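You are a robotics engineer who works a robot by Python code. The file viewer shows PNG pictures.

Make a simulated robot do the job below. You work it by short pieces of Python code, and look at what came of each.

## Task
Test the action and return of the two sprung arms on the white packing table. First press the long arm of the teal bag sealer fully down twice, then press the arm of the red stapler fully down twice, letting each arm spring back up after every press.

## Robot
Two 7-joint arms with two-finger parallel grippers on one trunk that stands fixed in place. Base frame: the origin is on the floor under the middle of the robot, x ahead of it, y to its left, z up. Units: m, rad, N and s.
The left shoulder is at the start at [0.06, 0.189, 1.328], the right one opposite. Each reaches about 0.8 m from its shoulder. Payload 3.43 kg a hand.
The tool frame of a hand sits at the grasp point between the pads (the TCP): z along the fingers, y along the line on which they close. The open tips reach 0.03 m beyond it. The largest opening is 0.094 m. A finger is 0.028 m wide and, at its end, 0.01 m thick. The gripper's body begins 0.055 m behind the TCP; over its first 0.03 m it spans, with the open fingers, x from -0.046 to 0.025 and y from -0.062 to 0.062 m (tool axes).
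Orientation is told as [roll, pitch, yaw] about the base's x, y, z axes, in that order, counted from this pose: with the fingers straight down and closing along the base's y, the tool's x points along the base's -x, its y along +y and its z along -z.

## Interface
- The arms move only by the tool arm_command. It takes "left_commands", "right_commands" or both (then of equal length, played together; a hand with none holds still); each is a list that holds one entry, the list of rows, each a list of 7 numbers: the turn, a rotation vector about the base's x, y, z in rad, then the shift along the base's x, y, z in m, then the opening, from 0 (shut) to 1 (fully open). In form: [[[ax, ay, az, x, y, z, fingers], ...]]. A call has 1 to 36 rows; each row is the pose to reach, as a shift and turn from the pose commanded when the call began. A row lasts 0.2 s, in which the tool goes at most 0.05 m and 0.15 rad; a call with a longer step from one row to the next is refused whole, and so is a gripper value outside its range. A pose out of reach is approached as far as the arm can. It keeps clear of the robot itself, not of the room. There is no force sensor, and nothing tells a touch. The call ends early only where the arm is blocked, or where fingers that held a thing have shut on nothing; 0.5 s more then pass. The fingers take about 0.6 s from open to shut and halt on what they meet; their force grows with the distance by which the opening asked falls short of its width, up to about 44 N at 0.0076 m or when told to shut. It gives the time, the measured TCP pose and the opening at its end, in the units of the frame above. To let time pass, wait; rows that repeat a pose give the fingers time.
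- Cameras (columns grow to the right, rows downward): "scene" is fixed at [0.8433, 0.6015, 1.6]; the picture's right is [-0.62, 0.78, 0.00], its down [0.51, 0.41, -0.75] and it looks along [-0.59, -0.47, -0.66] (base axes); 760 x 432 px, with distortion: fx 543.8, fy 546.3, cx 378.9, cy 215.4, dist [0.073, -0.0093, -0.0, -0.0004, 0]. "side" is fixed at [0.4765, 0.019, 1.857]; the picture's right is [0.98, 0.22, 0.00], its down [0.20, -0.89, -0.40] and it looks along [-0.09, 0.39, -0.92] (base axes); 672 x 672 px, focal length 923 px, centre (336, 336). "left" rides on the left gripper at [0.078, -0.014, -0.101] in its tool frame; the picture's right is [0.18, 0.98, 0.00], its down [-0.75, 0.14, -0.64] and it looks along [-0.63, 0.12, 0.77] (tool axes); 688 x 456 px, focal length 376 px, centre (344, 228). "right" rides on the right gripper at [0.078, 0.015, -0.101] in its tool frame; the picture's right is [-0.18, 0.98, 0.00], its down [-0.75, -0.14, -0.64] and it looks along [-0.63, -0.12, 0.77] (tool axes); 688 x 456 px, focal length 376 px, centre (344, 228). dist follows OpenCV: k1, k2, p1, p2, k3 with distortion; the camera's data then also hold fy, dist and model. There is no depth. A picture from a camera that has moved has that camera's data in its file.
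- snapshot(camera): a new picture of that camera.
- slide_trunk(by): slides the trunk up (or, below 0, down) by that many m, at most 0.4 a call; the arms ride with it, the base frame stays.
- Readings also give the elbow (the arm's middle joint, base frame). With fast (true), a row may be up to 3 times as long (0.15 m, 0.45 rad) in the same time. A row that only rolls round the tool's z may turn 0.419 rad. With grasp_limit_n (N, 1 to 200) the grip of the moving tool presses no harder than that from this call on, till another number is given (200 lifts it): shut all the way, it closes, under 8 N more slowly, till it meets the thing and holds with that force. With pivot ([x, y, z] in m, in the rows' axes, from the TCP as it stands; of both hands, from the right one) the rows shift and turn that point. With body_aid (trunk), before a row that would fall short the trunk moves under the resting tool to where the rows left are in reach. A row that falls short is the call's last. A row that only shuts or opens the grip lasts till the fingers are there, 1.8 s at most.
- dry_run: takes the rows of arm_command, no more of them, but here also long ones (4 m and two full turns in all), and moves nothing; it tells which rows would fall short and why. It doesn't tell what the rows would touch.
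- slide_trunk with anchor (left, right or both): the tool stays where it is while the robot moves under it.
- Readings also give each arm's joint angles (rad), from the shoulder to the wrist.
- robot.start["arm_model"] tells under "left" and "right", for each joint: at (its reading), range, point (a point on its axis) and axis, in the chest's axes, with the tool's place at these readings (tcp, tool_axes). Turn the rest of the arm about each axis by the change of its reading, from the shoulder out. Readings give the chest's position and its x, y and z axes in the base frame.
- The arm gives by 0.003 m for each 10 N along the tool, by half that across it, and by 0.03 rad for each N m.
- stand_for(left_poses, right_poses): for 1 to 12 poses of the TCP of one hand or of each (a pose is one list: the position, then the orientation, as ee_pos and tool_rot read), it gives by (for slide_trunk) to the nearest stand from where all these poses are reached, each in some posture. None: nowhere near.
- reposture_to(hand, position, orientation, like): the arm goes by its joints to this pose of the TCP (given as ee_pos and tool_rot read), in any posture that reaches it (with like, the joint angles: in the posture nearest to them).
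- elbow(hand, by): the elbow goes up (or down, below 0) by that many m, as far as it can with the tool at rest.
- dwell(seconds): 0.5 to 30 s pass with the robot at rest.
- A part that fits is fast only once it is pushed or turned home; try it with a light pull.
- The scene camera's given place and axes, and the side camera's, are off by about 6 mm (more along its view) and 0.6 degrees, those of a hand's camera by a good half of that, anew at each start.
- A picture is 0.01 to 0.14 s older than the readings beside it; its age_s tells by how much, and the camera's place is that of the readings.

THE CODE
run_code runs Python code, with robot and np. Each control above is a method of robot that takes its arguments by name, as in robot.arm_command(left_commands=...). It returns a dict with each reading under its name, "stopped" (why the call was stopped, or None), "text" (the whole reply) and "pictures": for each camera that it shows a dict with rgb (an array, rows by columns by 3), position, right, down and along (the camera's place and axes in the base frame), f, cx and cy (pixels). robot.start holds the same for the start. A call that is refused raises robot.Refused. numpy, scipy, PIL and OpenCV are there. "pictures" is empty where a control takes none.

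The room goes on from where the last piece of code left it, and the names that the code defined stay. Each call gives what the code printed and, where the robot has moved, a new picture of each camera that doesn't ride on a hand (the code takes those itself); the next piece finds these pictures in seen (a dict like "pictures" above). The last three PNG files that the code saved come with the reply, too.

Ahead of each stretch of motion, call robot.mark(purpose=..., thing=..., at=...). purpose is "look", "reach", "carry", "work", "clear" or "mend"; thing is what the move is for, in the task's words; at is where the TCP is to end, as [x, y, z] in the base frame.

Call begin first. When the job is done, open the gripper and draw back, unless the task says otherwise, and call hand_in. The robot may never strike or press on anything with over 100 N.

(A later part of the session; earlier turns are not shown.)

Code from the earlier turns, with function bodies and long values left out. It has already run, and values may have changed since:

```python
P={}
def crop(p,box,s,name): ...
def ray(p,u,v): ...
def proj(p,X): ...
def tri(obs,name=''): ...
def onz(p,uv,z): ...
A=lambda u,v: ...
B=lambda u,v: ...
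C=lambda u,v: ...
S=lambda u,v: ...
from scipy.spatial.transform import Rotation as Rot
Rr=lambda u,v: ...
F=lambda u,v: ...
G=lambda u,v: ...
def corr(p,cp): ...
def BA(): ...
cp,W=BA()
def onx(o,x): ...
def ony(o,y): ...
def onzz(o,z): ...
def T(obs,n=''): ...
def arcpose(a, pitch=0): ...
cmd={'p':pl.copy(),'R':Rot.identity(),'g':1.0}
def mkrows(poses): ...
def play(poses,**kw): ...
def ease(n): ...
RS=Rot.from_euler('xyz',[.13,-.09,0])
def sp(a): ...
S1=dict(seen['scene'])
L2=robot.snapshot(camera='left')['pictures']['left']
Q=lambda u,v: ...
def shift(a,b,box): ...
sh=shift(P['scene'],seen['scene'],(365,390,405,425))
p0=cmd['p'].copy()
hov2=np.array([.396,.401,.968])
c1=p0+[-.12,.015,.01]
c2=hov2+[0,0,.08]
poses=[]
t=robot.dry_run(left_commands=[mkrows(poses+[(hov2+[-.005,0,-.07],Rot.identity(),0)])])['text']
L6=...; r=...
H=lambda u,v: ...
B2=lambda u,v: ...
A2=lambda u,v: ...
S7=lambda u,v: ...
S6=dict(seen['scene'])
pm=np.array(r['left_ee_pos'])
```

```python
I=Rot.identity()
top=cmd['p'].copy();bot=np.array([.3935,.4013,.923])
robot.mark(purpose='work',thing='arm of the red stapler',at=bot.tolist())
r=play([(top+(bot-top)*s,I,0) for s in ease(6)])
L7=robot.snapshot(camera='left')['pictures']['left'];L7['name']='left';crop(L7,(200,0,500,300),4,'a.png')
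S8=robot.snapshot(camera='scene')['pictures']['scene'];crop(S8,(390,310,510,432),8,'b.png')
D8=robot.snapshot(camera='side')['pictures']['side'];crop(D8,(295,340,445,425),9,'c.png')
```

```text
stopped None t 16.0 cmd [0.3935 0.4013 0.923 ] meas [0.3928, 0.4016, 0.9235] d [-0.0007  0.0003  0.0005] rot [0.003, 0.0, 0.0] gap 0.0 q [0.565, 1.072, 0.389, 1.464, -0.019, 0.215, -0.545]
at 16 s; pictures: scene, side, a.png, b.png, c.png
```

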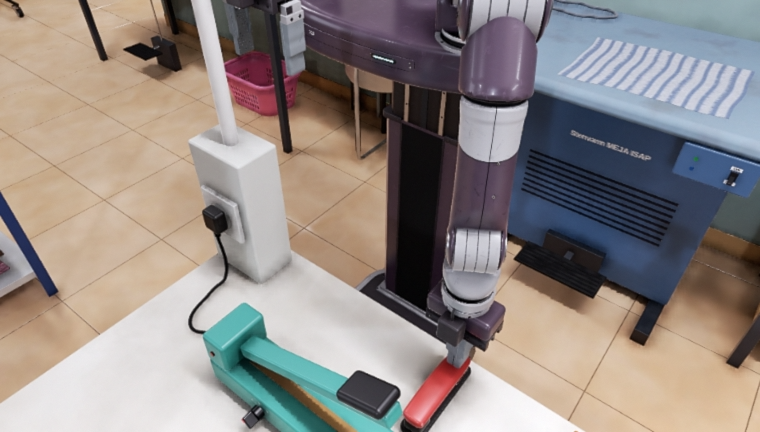

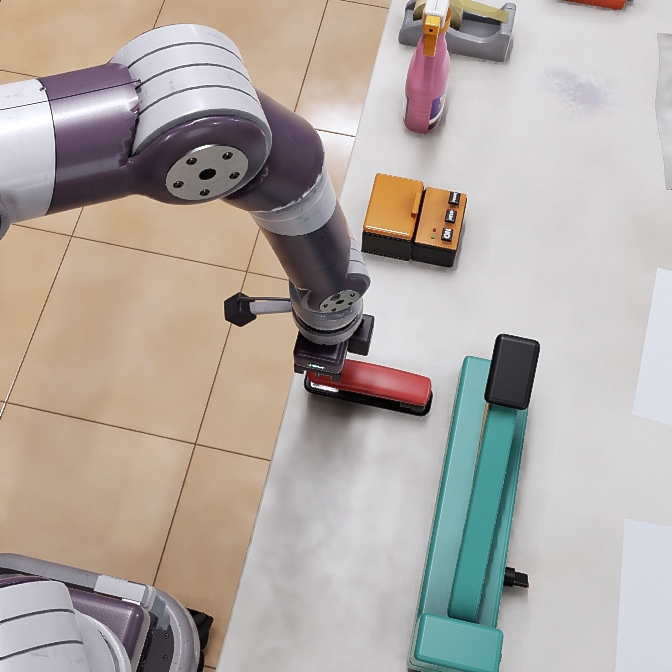

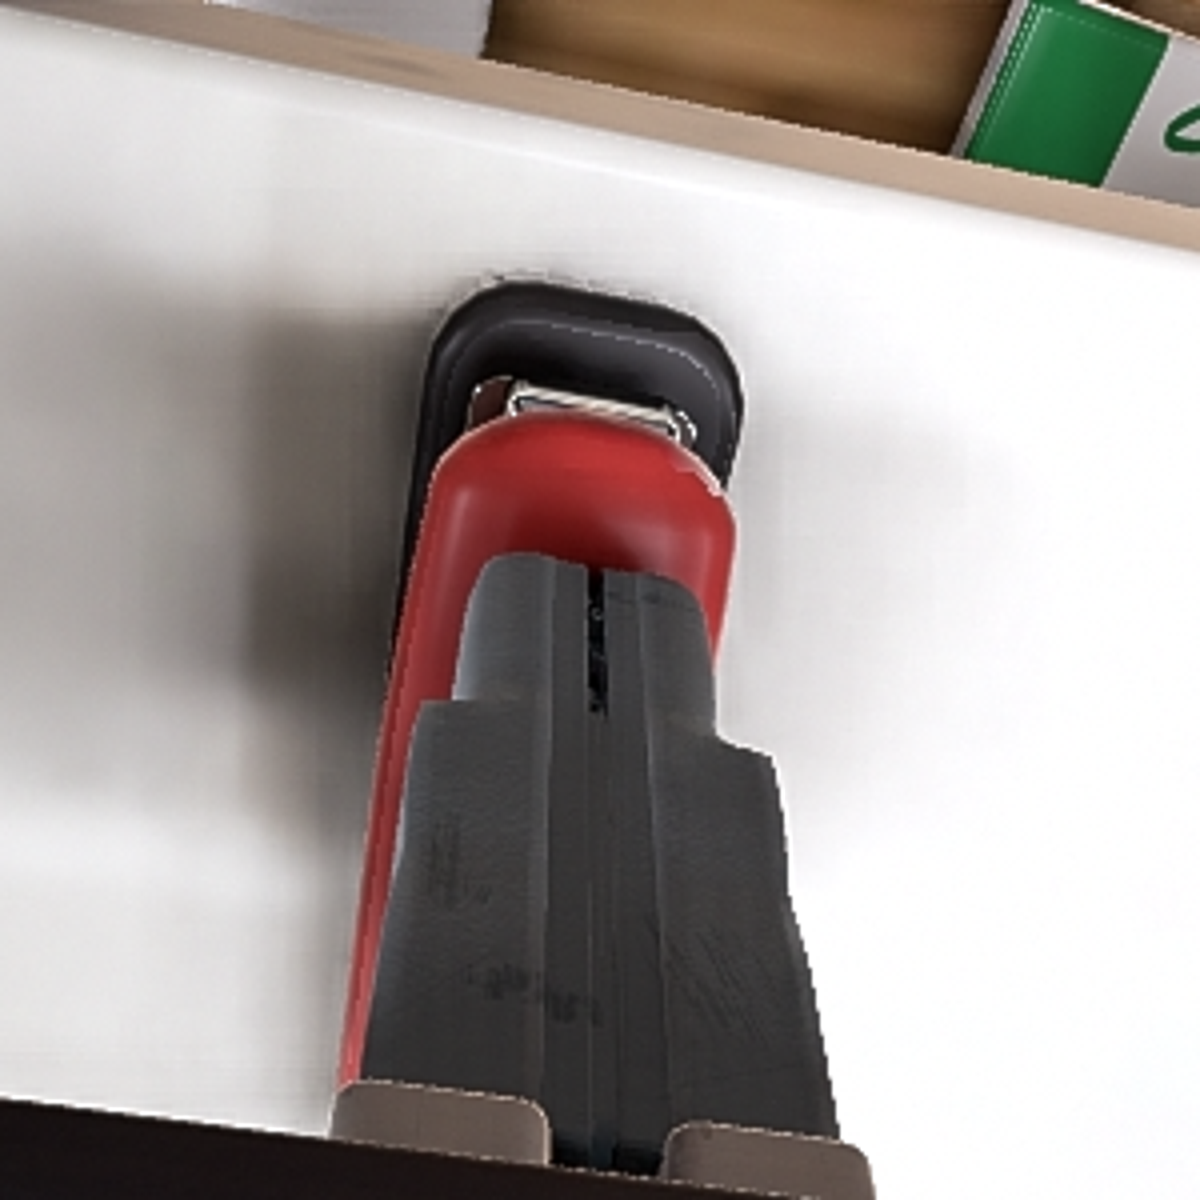

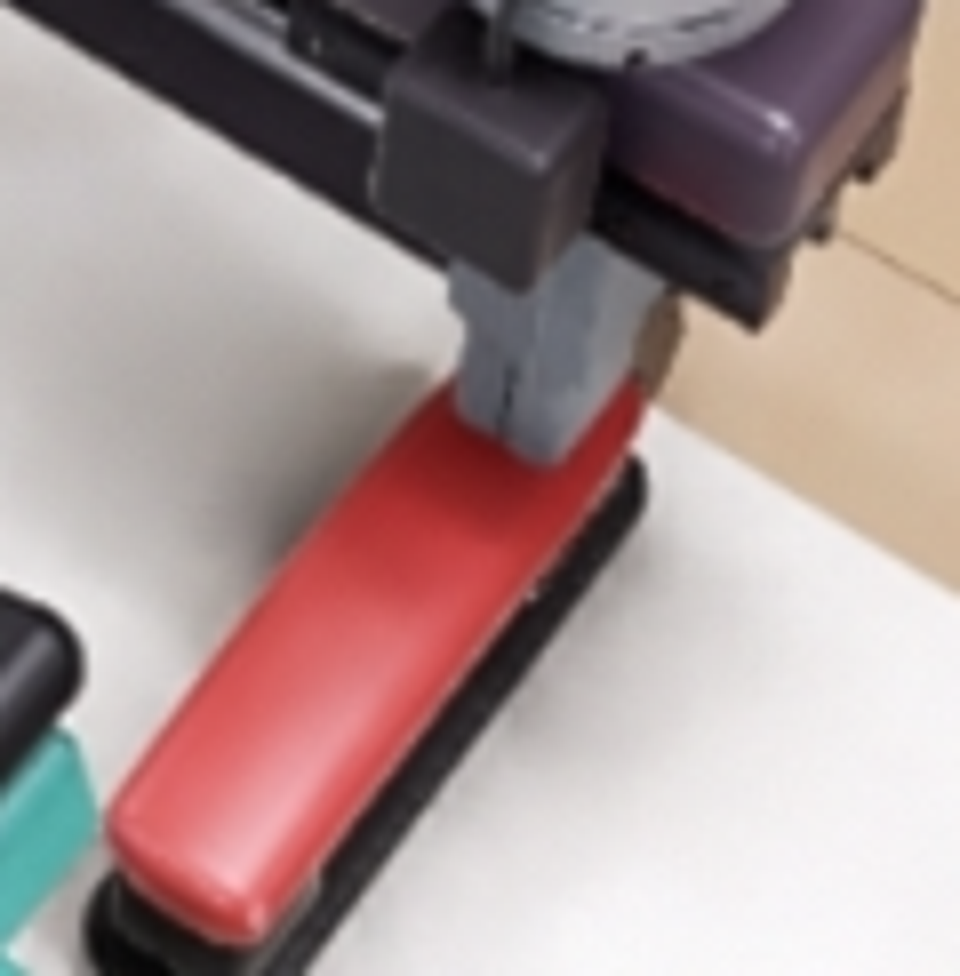

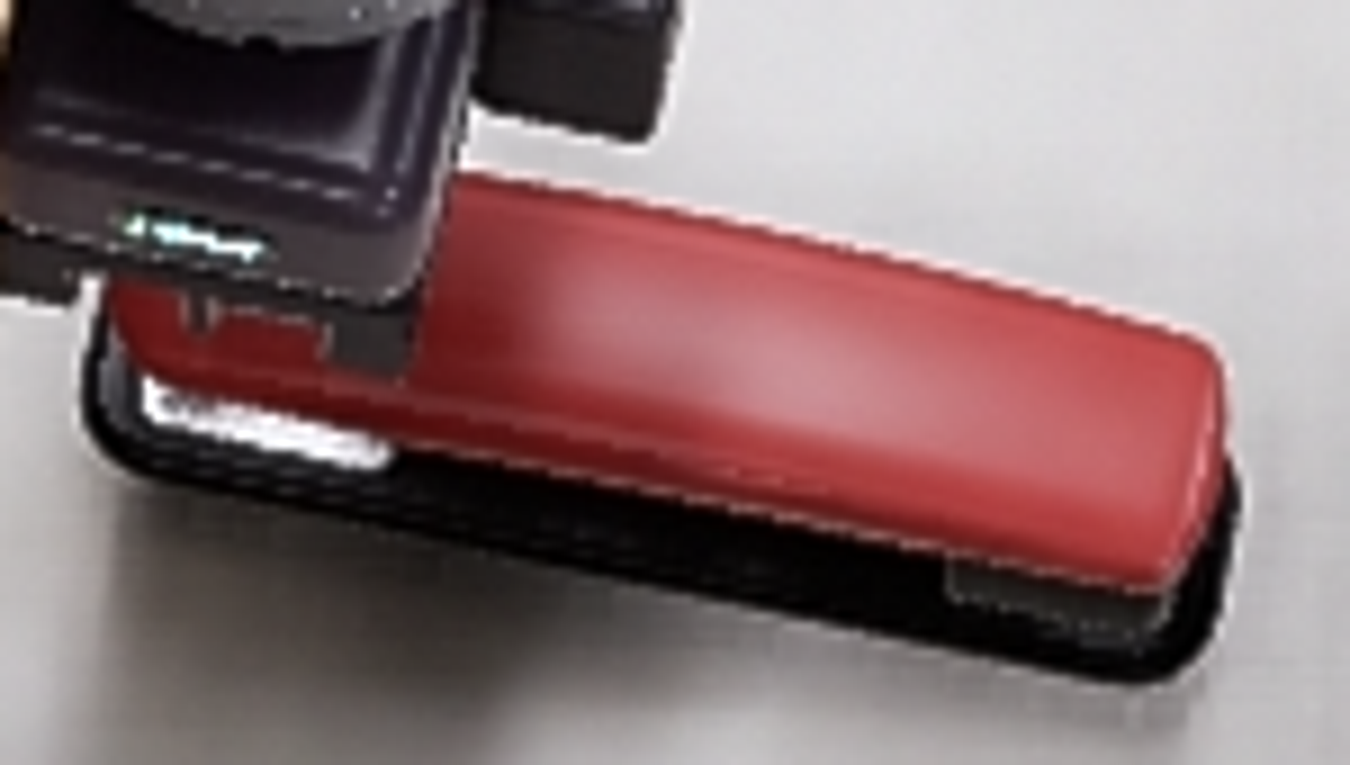

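```python
b0=cmd['p'].copy();bot=b0+[0,0,-.008]
robot.mark(purpose='work',thing='arm of the red stapler',at=bot.tolist())
r=play([(b0+(bot-b0)*s,I,0) for s in (.55,1)])
L8=robot.snapshot(camera='left')['pictures']['left'];L8['name']='left';crop(L8,(200,0,500,300),4,'a.png')
S9=robot.snapshot(camera='scene')['pictures']['scene'];crop(S9,(390,310,510,432),8,'b.png')
D9=robot.snapshot(camera='side')['pictures']['side'];crop(D9,(295,340,445,425),9,'c.png')
print(shift(L7,L8,(300,62,392,92)))
```

```text
stopped None t 16.8 cmd [0.3935 0.4013 0.915 ] meas [0.3926, 0.4014, 0.923] d [-0.0009  0.0001  0.008 ] rot [0.008, -0.008, 0.002] gap 0.0 q [0.565, 1.077, 0.391, 1.459, -0.012, 0.204, -0.553]
(array([-0.05, -0.73], dtype=float32), 0.999)
at 17 s; pictures: scene, side, a.png, b.png, c.png
```

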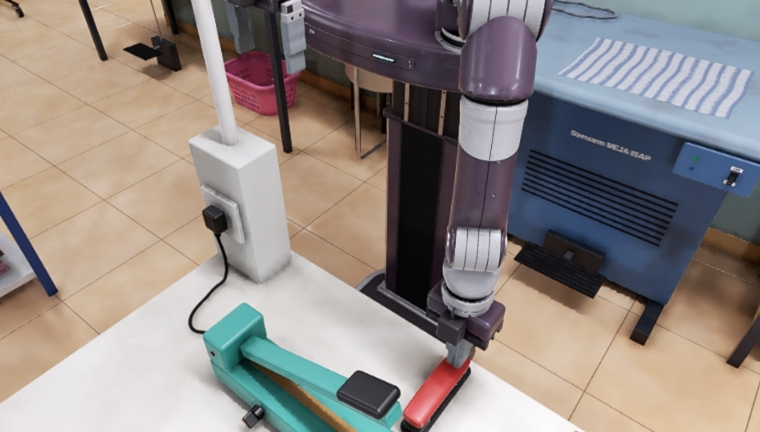

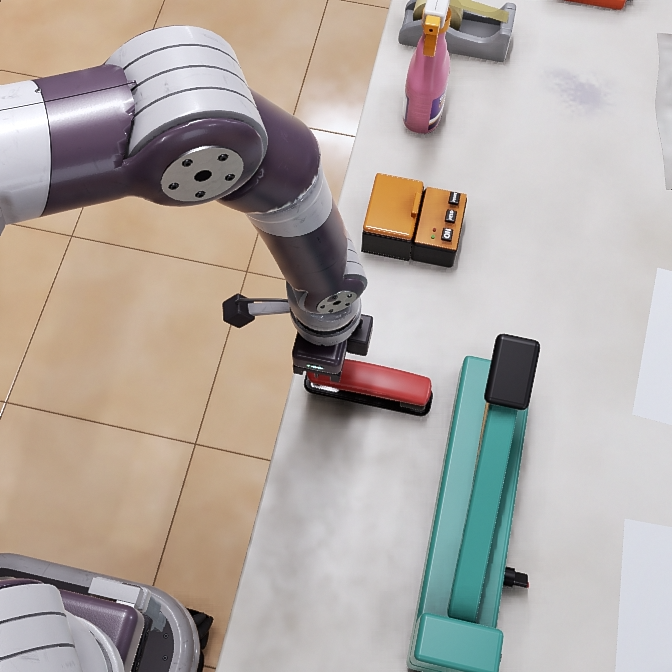

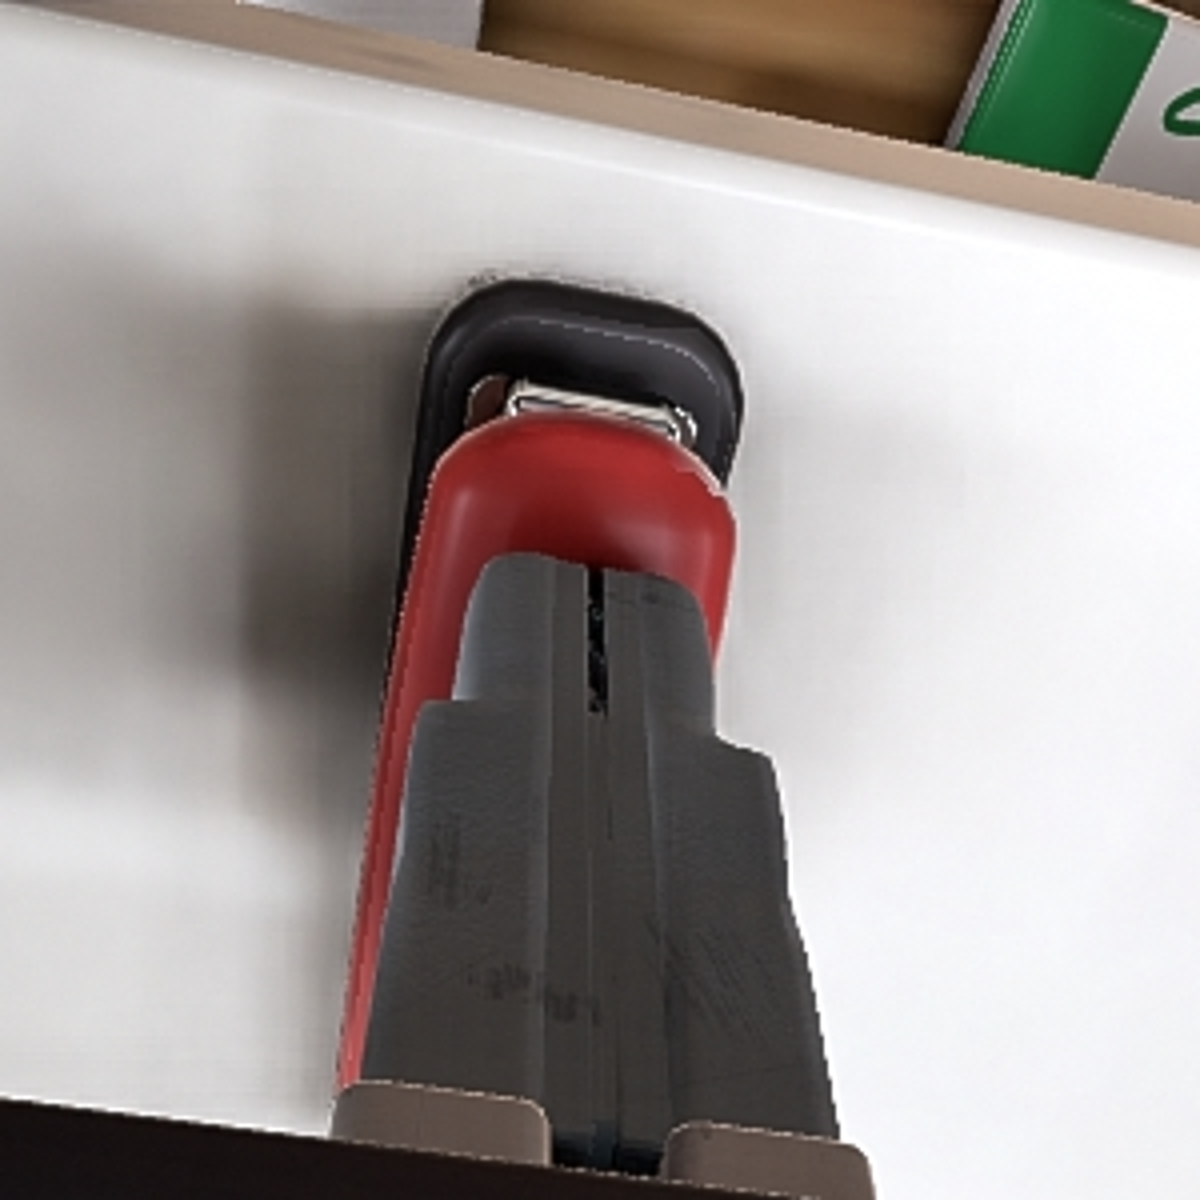

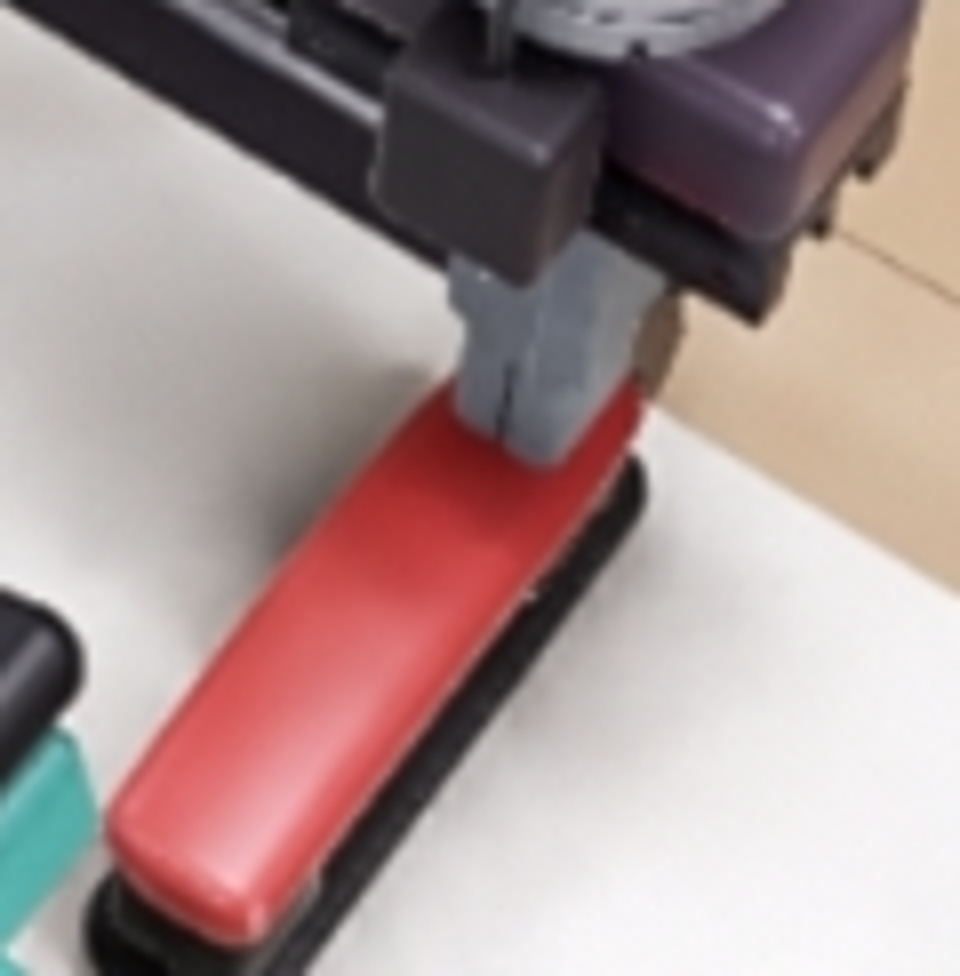

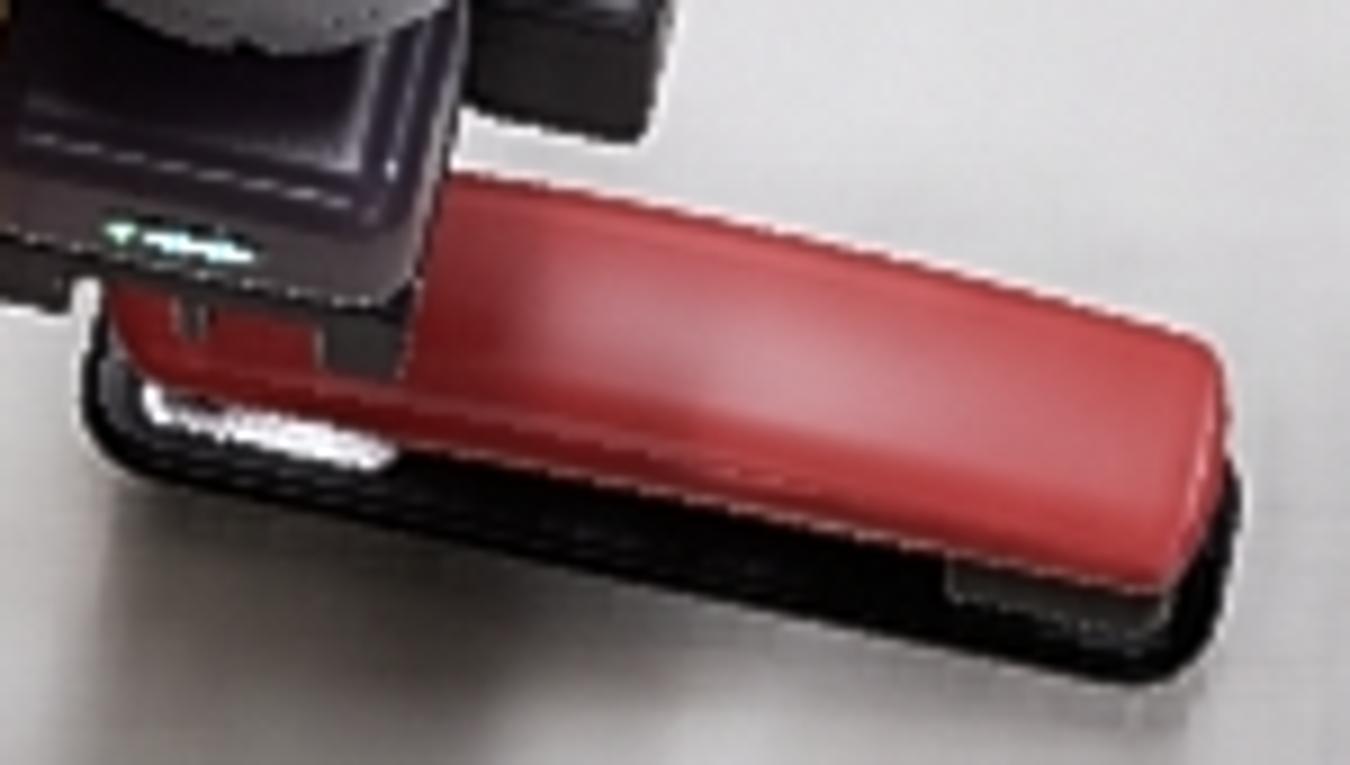

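```python
b0=cmd['p'].copy();top=np.array([.396,.401,.966])
robot.mark(purpose='clear',thing='arm of the red stapler',at=top.tolist())
r=play([(b0+(top-b0)*s,I,0) for s in ease(5)])
L9=robot.snapshot(camera='left')['pictures']['left'];L9['name']='left';crop(L9,(200,0,500,300),3,'a.png')
D10=robot.snapshot(camera='side')['pictures']['side']
sh=shift(P['side'],D10,(352,345,440,420));print('stapler vs start',sh,shift(L6,L9,(300,30,392,130)))
if np.abs(sh[0]).max()<1.2 and not r['stopped']:
    bot=np.array([.3935,.4013,.9155])
    robot.mark(purpose='work',thing='arm of the red stapler',at=bot.tolist())
    r=play([(top+(bot-top)*s,I,0) for s in ease(7)])
    L10=robot.snapshot(camera='left')['pictures']['left'];L10['name']='left';crop(L10,(200,0,500,300),3,'b.png')
    print('vs first press',shift(L8,L10,(300,62,392,130)))
```

```text
stopped None t 18.1 cmd [0.396 0.401 0.966] meas [0.3949, 0.4003, 0.965] d [-0.0011 -0.0007 -0.001 ] rot [0.003, 0.001, 0.0] gap 0.0 q [0.559, 0.948, 0.389, 1.548, -0.017, 0.255, -0.541]
stapler vs start (array([0.5 , 0.31], dtype=float32), 0.966) (array([1.13, 2.38], dtype=float32), 0.991)
stopped None t 19.8 cmd [0.3935 0.4013 0.9155] meas [0.3906, 0.3995, 0.9238] d [-0.0029 -0.0018  0.0083] rot [0.007, -0.008, 0.001] gap 0.0001 q [0.567, 1.072, 0.401, 1.456, -0.009, 0.204, -0.557]
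vs first press (array([0.51, 1.72], dtype=float32), 0.998)
at 20 s; pictures: scene, side, a.png, b.png
```

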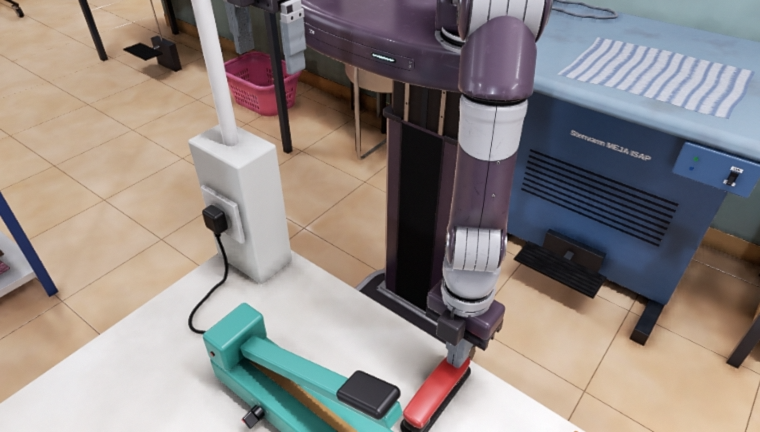

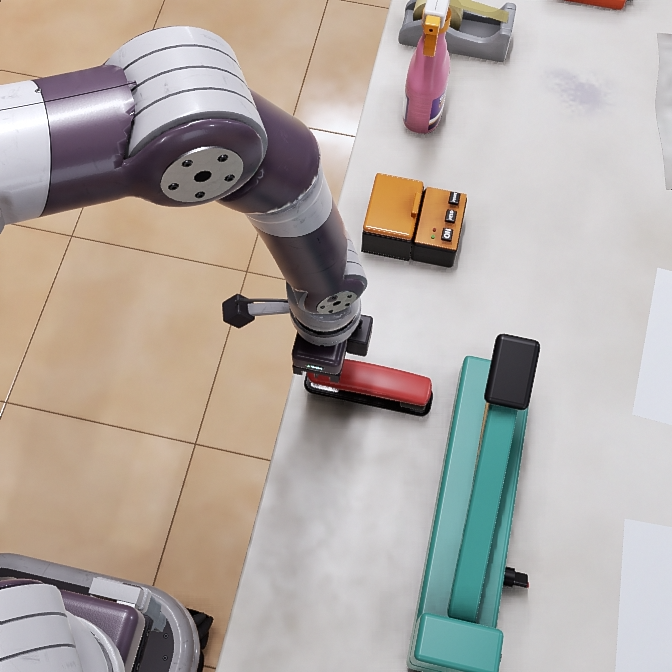

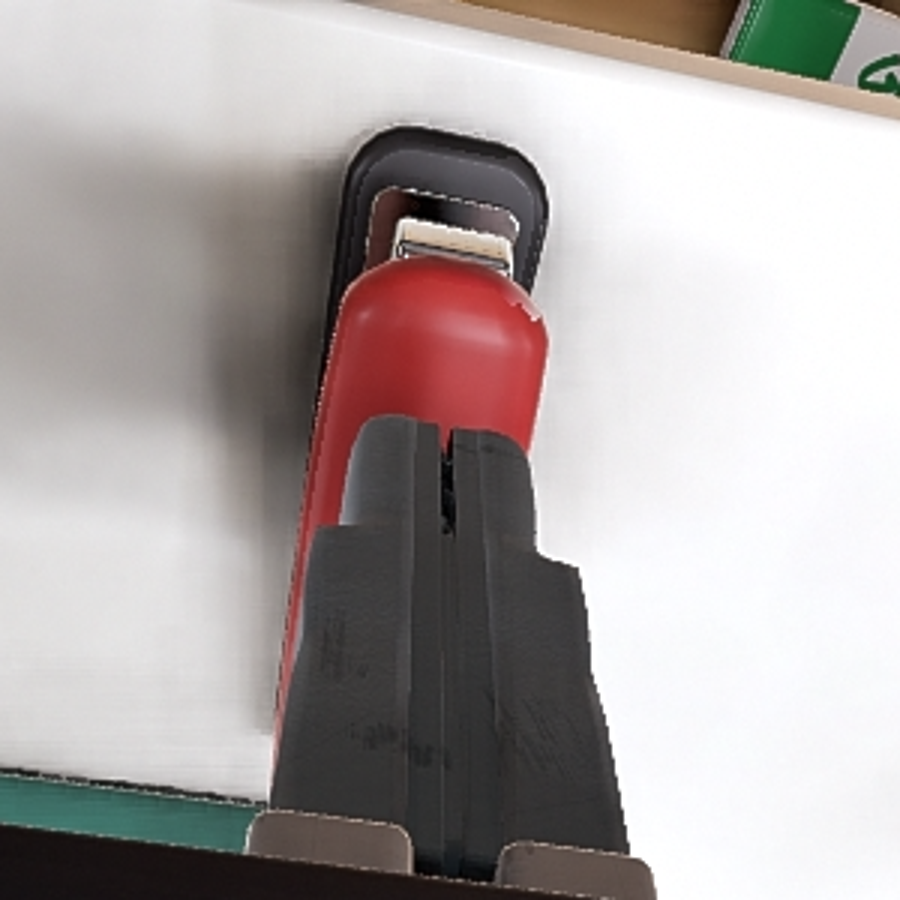

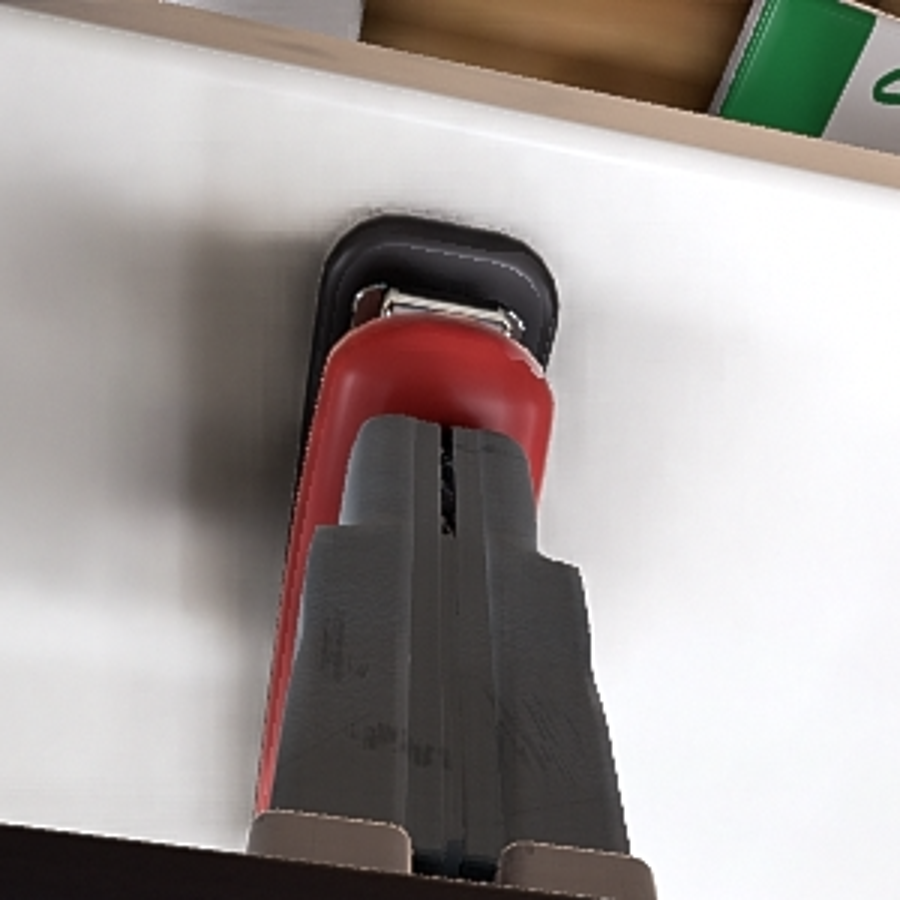

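```python
b0=cmd['p'].copy();end=np.array([.335,.385,1.10])
poses=[]
for s in ease(9):
    p=b0+(end-b0)*s;k=max(0,(s-.3)/.7)
    p[:2]=b0[:2]+(end-b0)[:2]*k**1.5
    poses.append((p,I,min(1,k*1.3)))
t=robot.dry_run(left_commands=[mkrows(poses)])['text'];print(t)
if 'every row' in t:
    robot.mark(purpose='clear',thing='arm of the red stapler',at=end.tolist())
    r=play(poses)
    D=robot.snapshot(camera='side')['pictures']['side'];Sx=robot.snapshot(camera='scene')['pictures']['scene']
    print('stapler',shift(P['side'],D,(298,343,440,420)),shift(P['scene'],Sx,(405,342,478,430)),'sealer',shift(P['side'],D,(455,325,550,415)))
```

```text
every row is in reach
stopped None t 22.1 cmd [0.335 0.385 1.1  ] meas [0.3346, 0.3855, 1.0985] d [-0.0004  0.0005 -0.0015] rot [0.001, -0.002, 0.003] gap 0.0938 q [0.62, 0.452, 0.405, 1.944, -0.002, 0.335, -0.618]
stapler (array([0.41, 0.18], dtype=float32), 0.987) (array([-0.24,  0.26], dtype=float32), 0.987) sealer (array([0.01, 0.01], dtype=float32), 1.0)
at 22 s; pictures: scene, side
```

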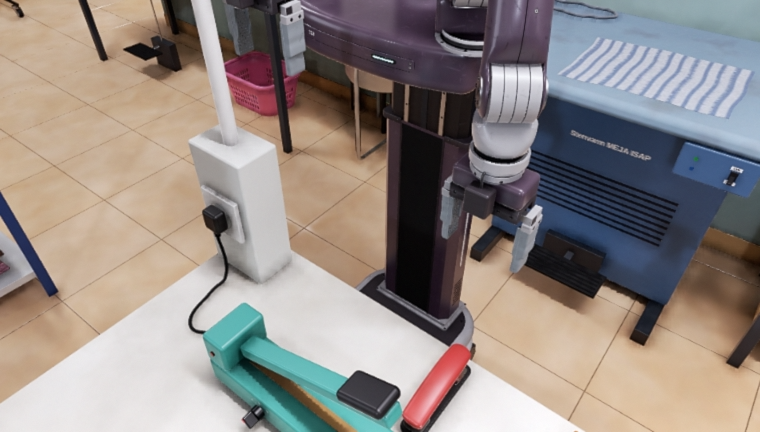

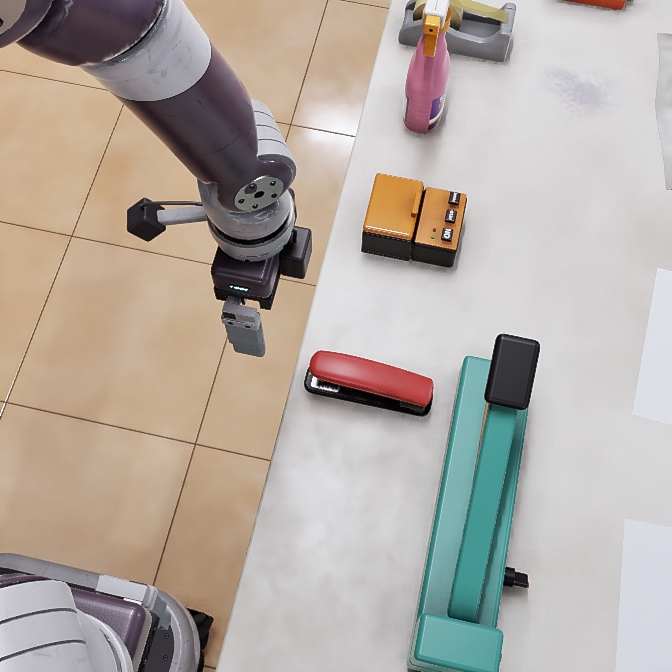

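Request:
hand_in()

```text
Handed in.
```

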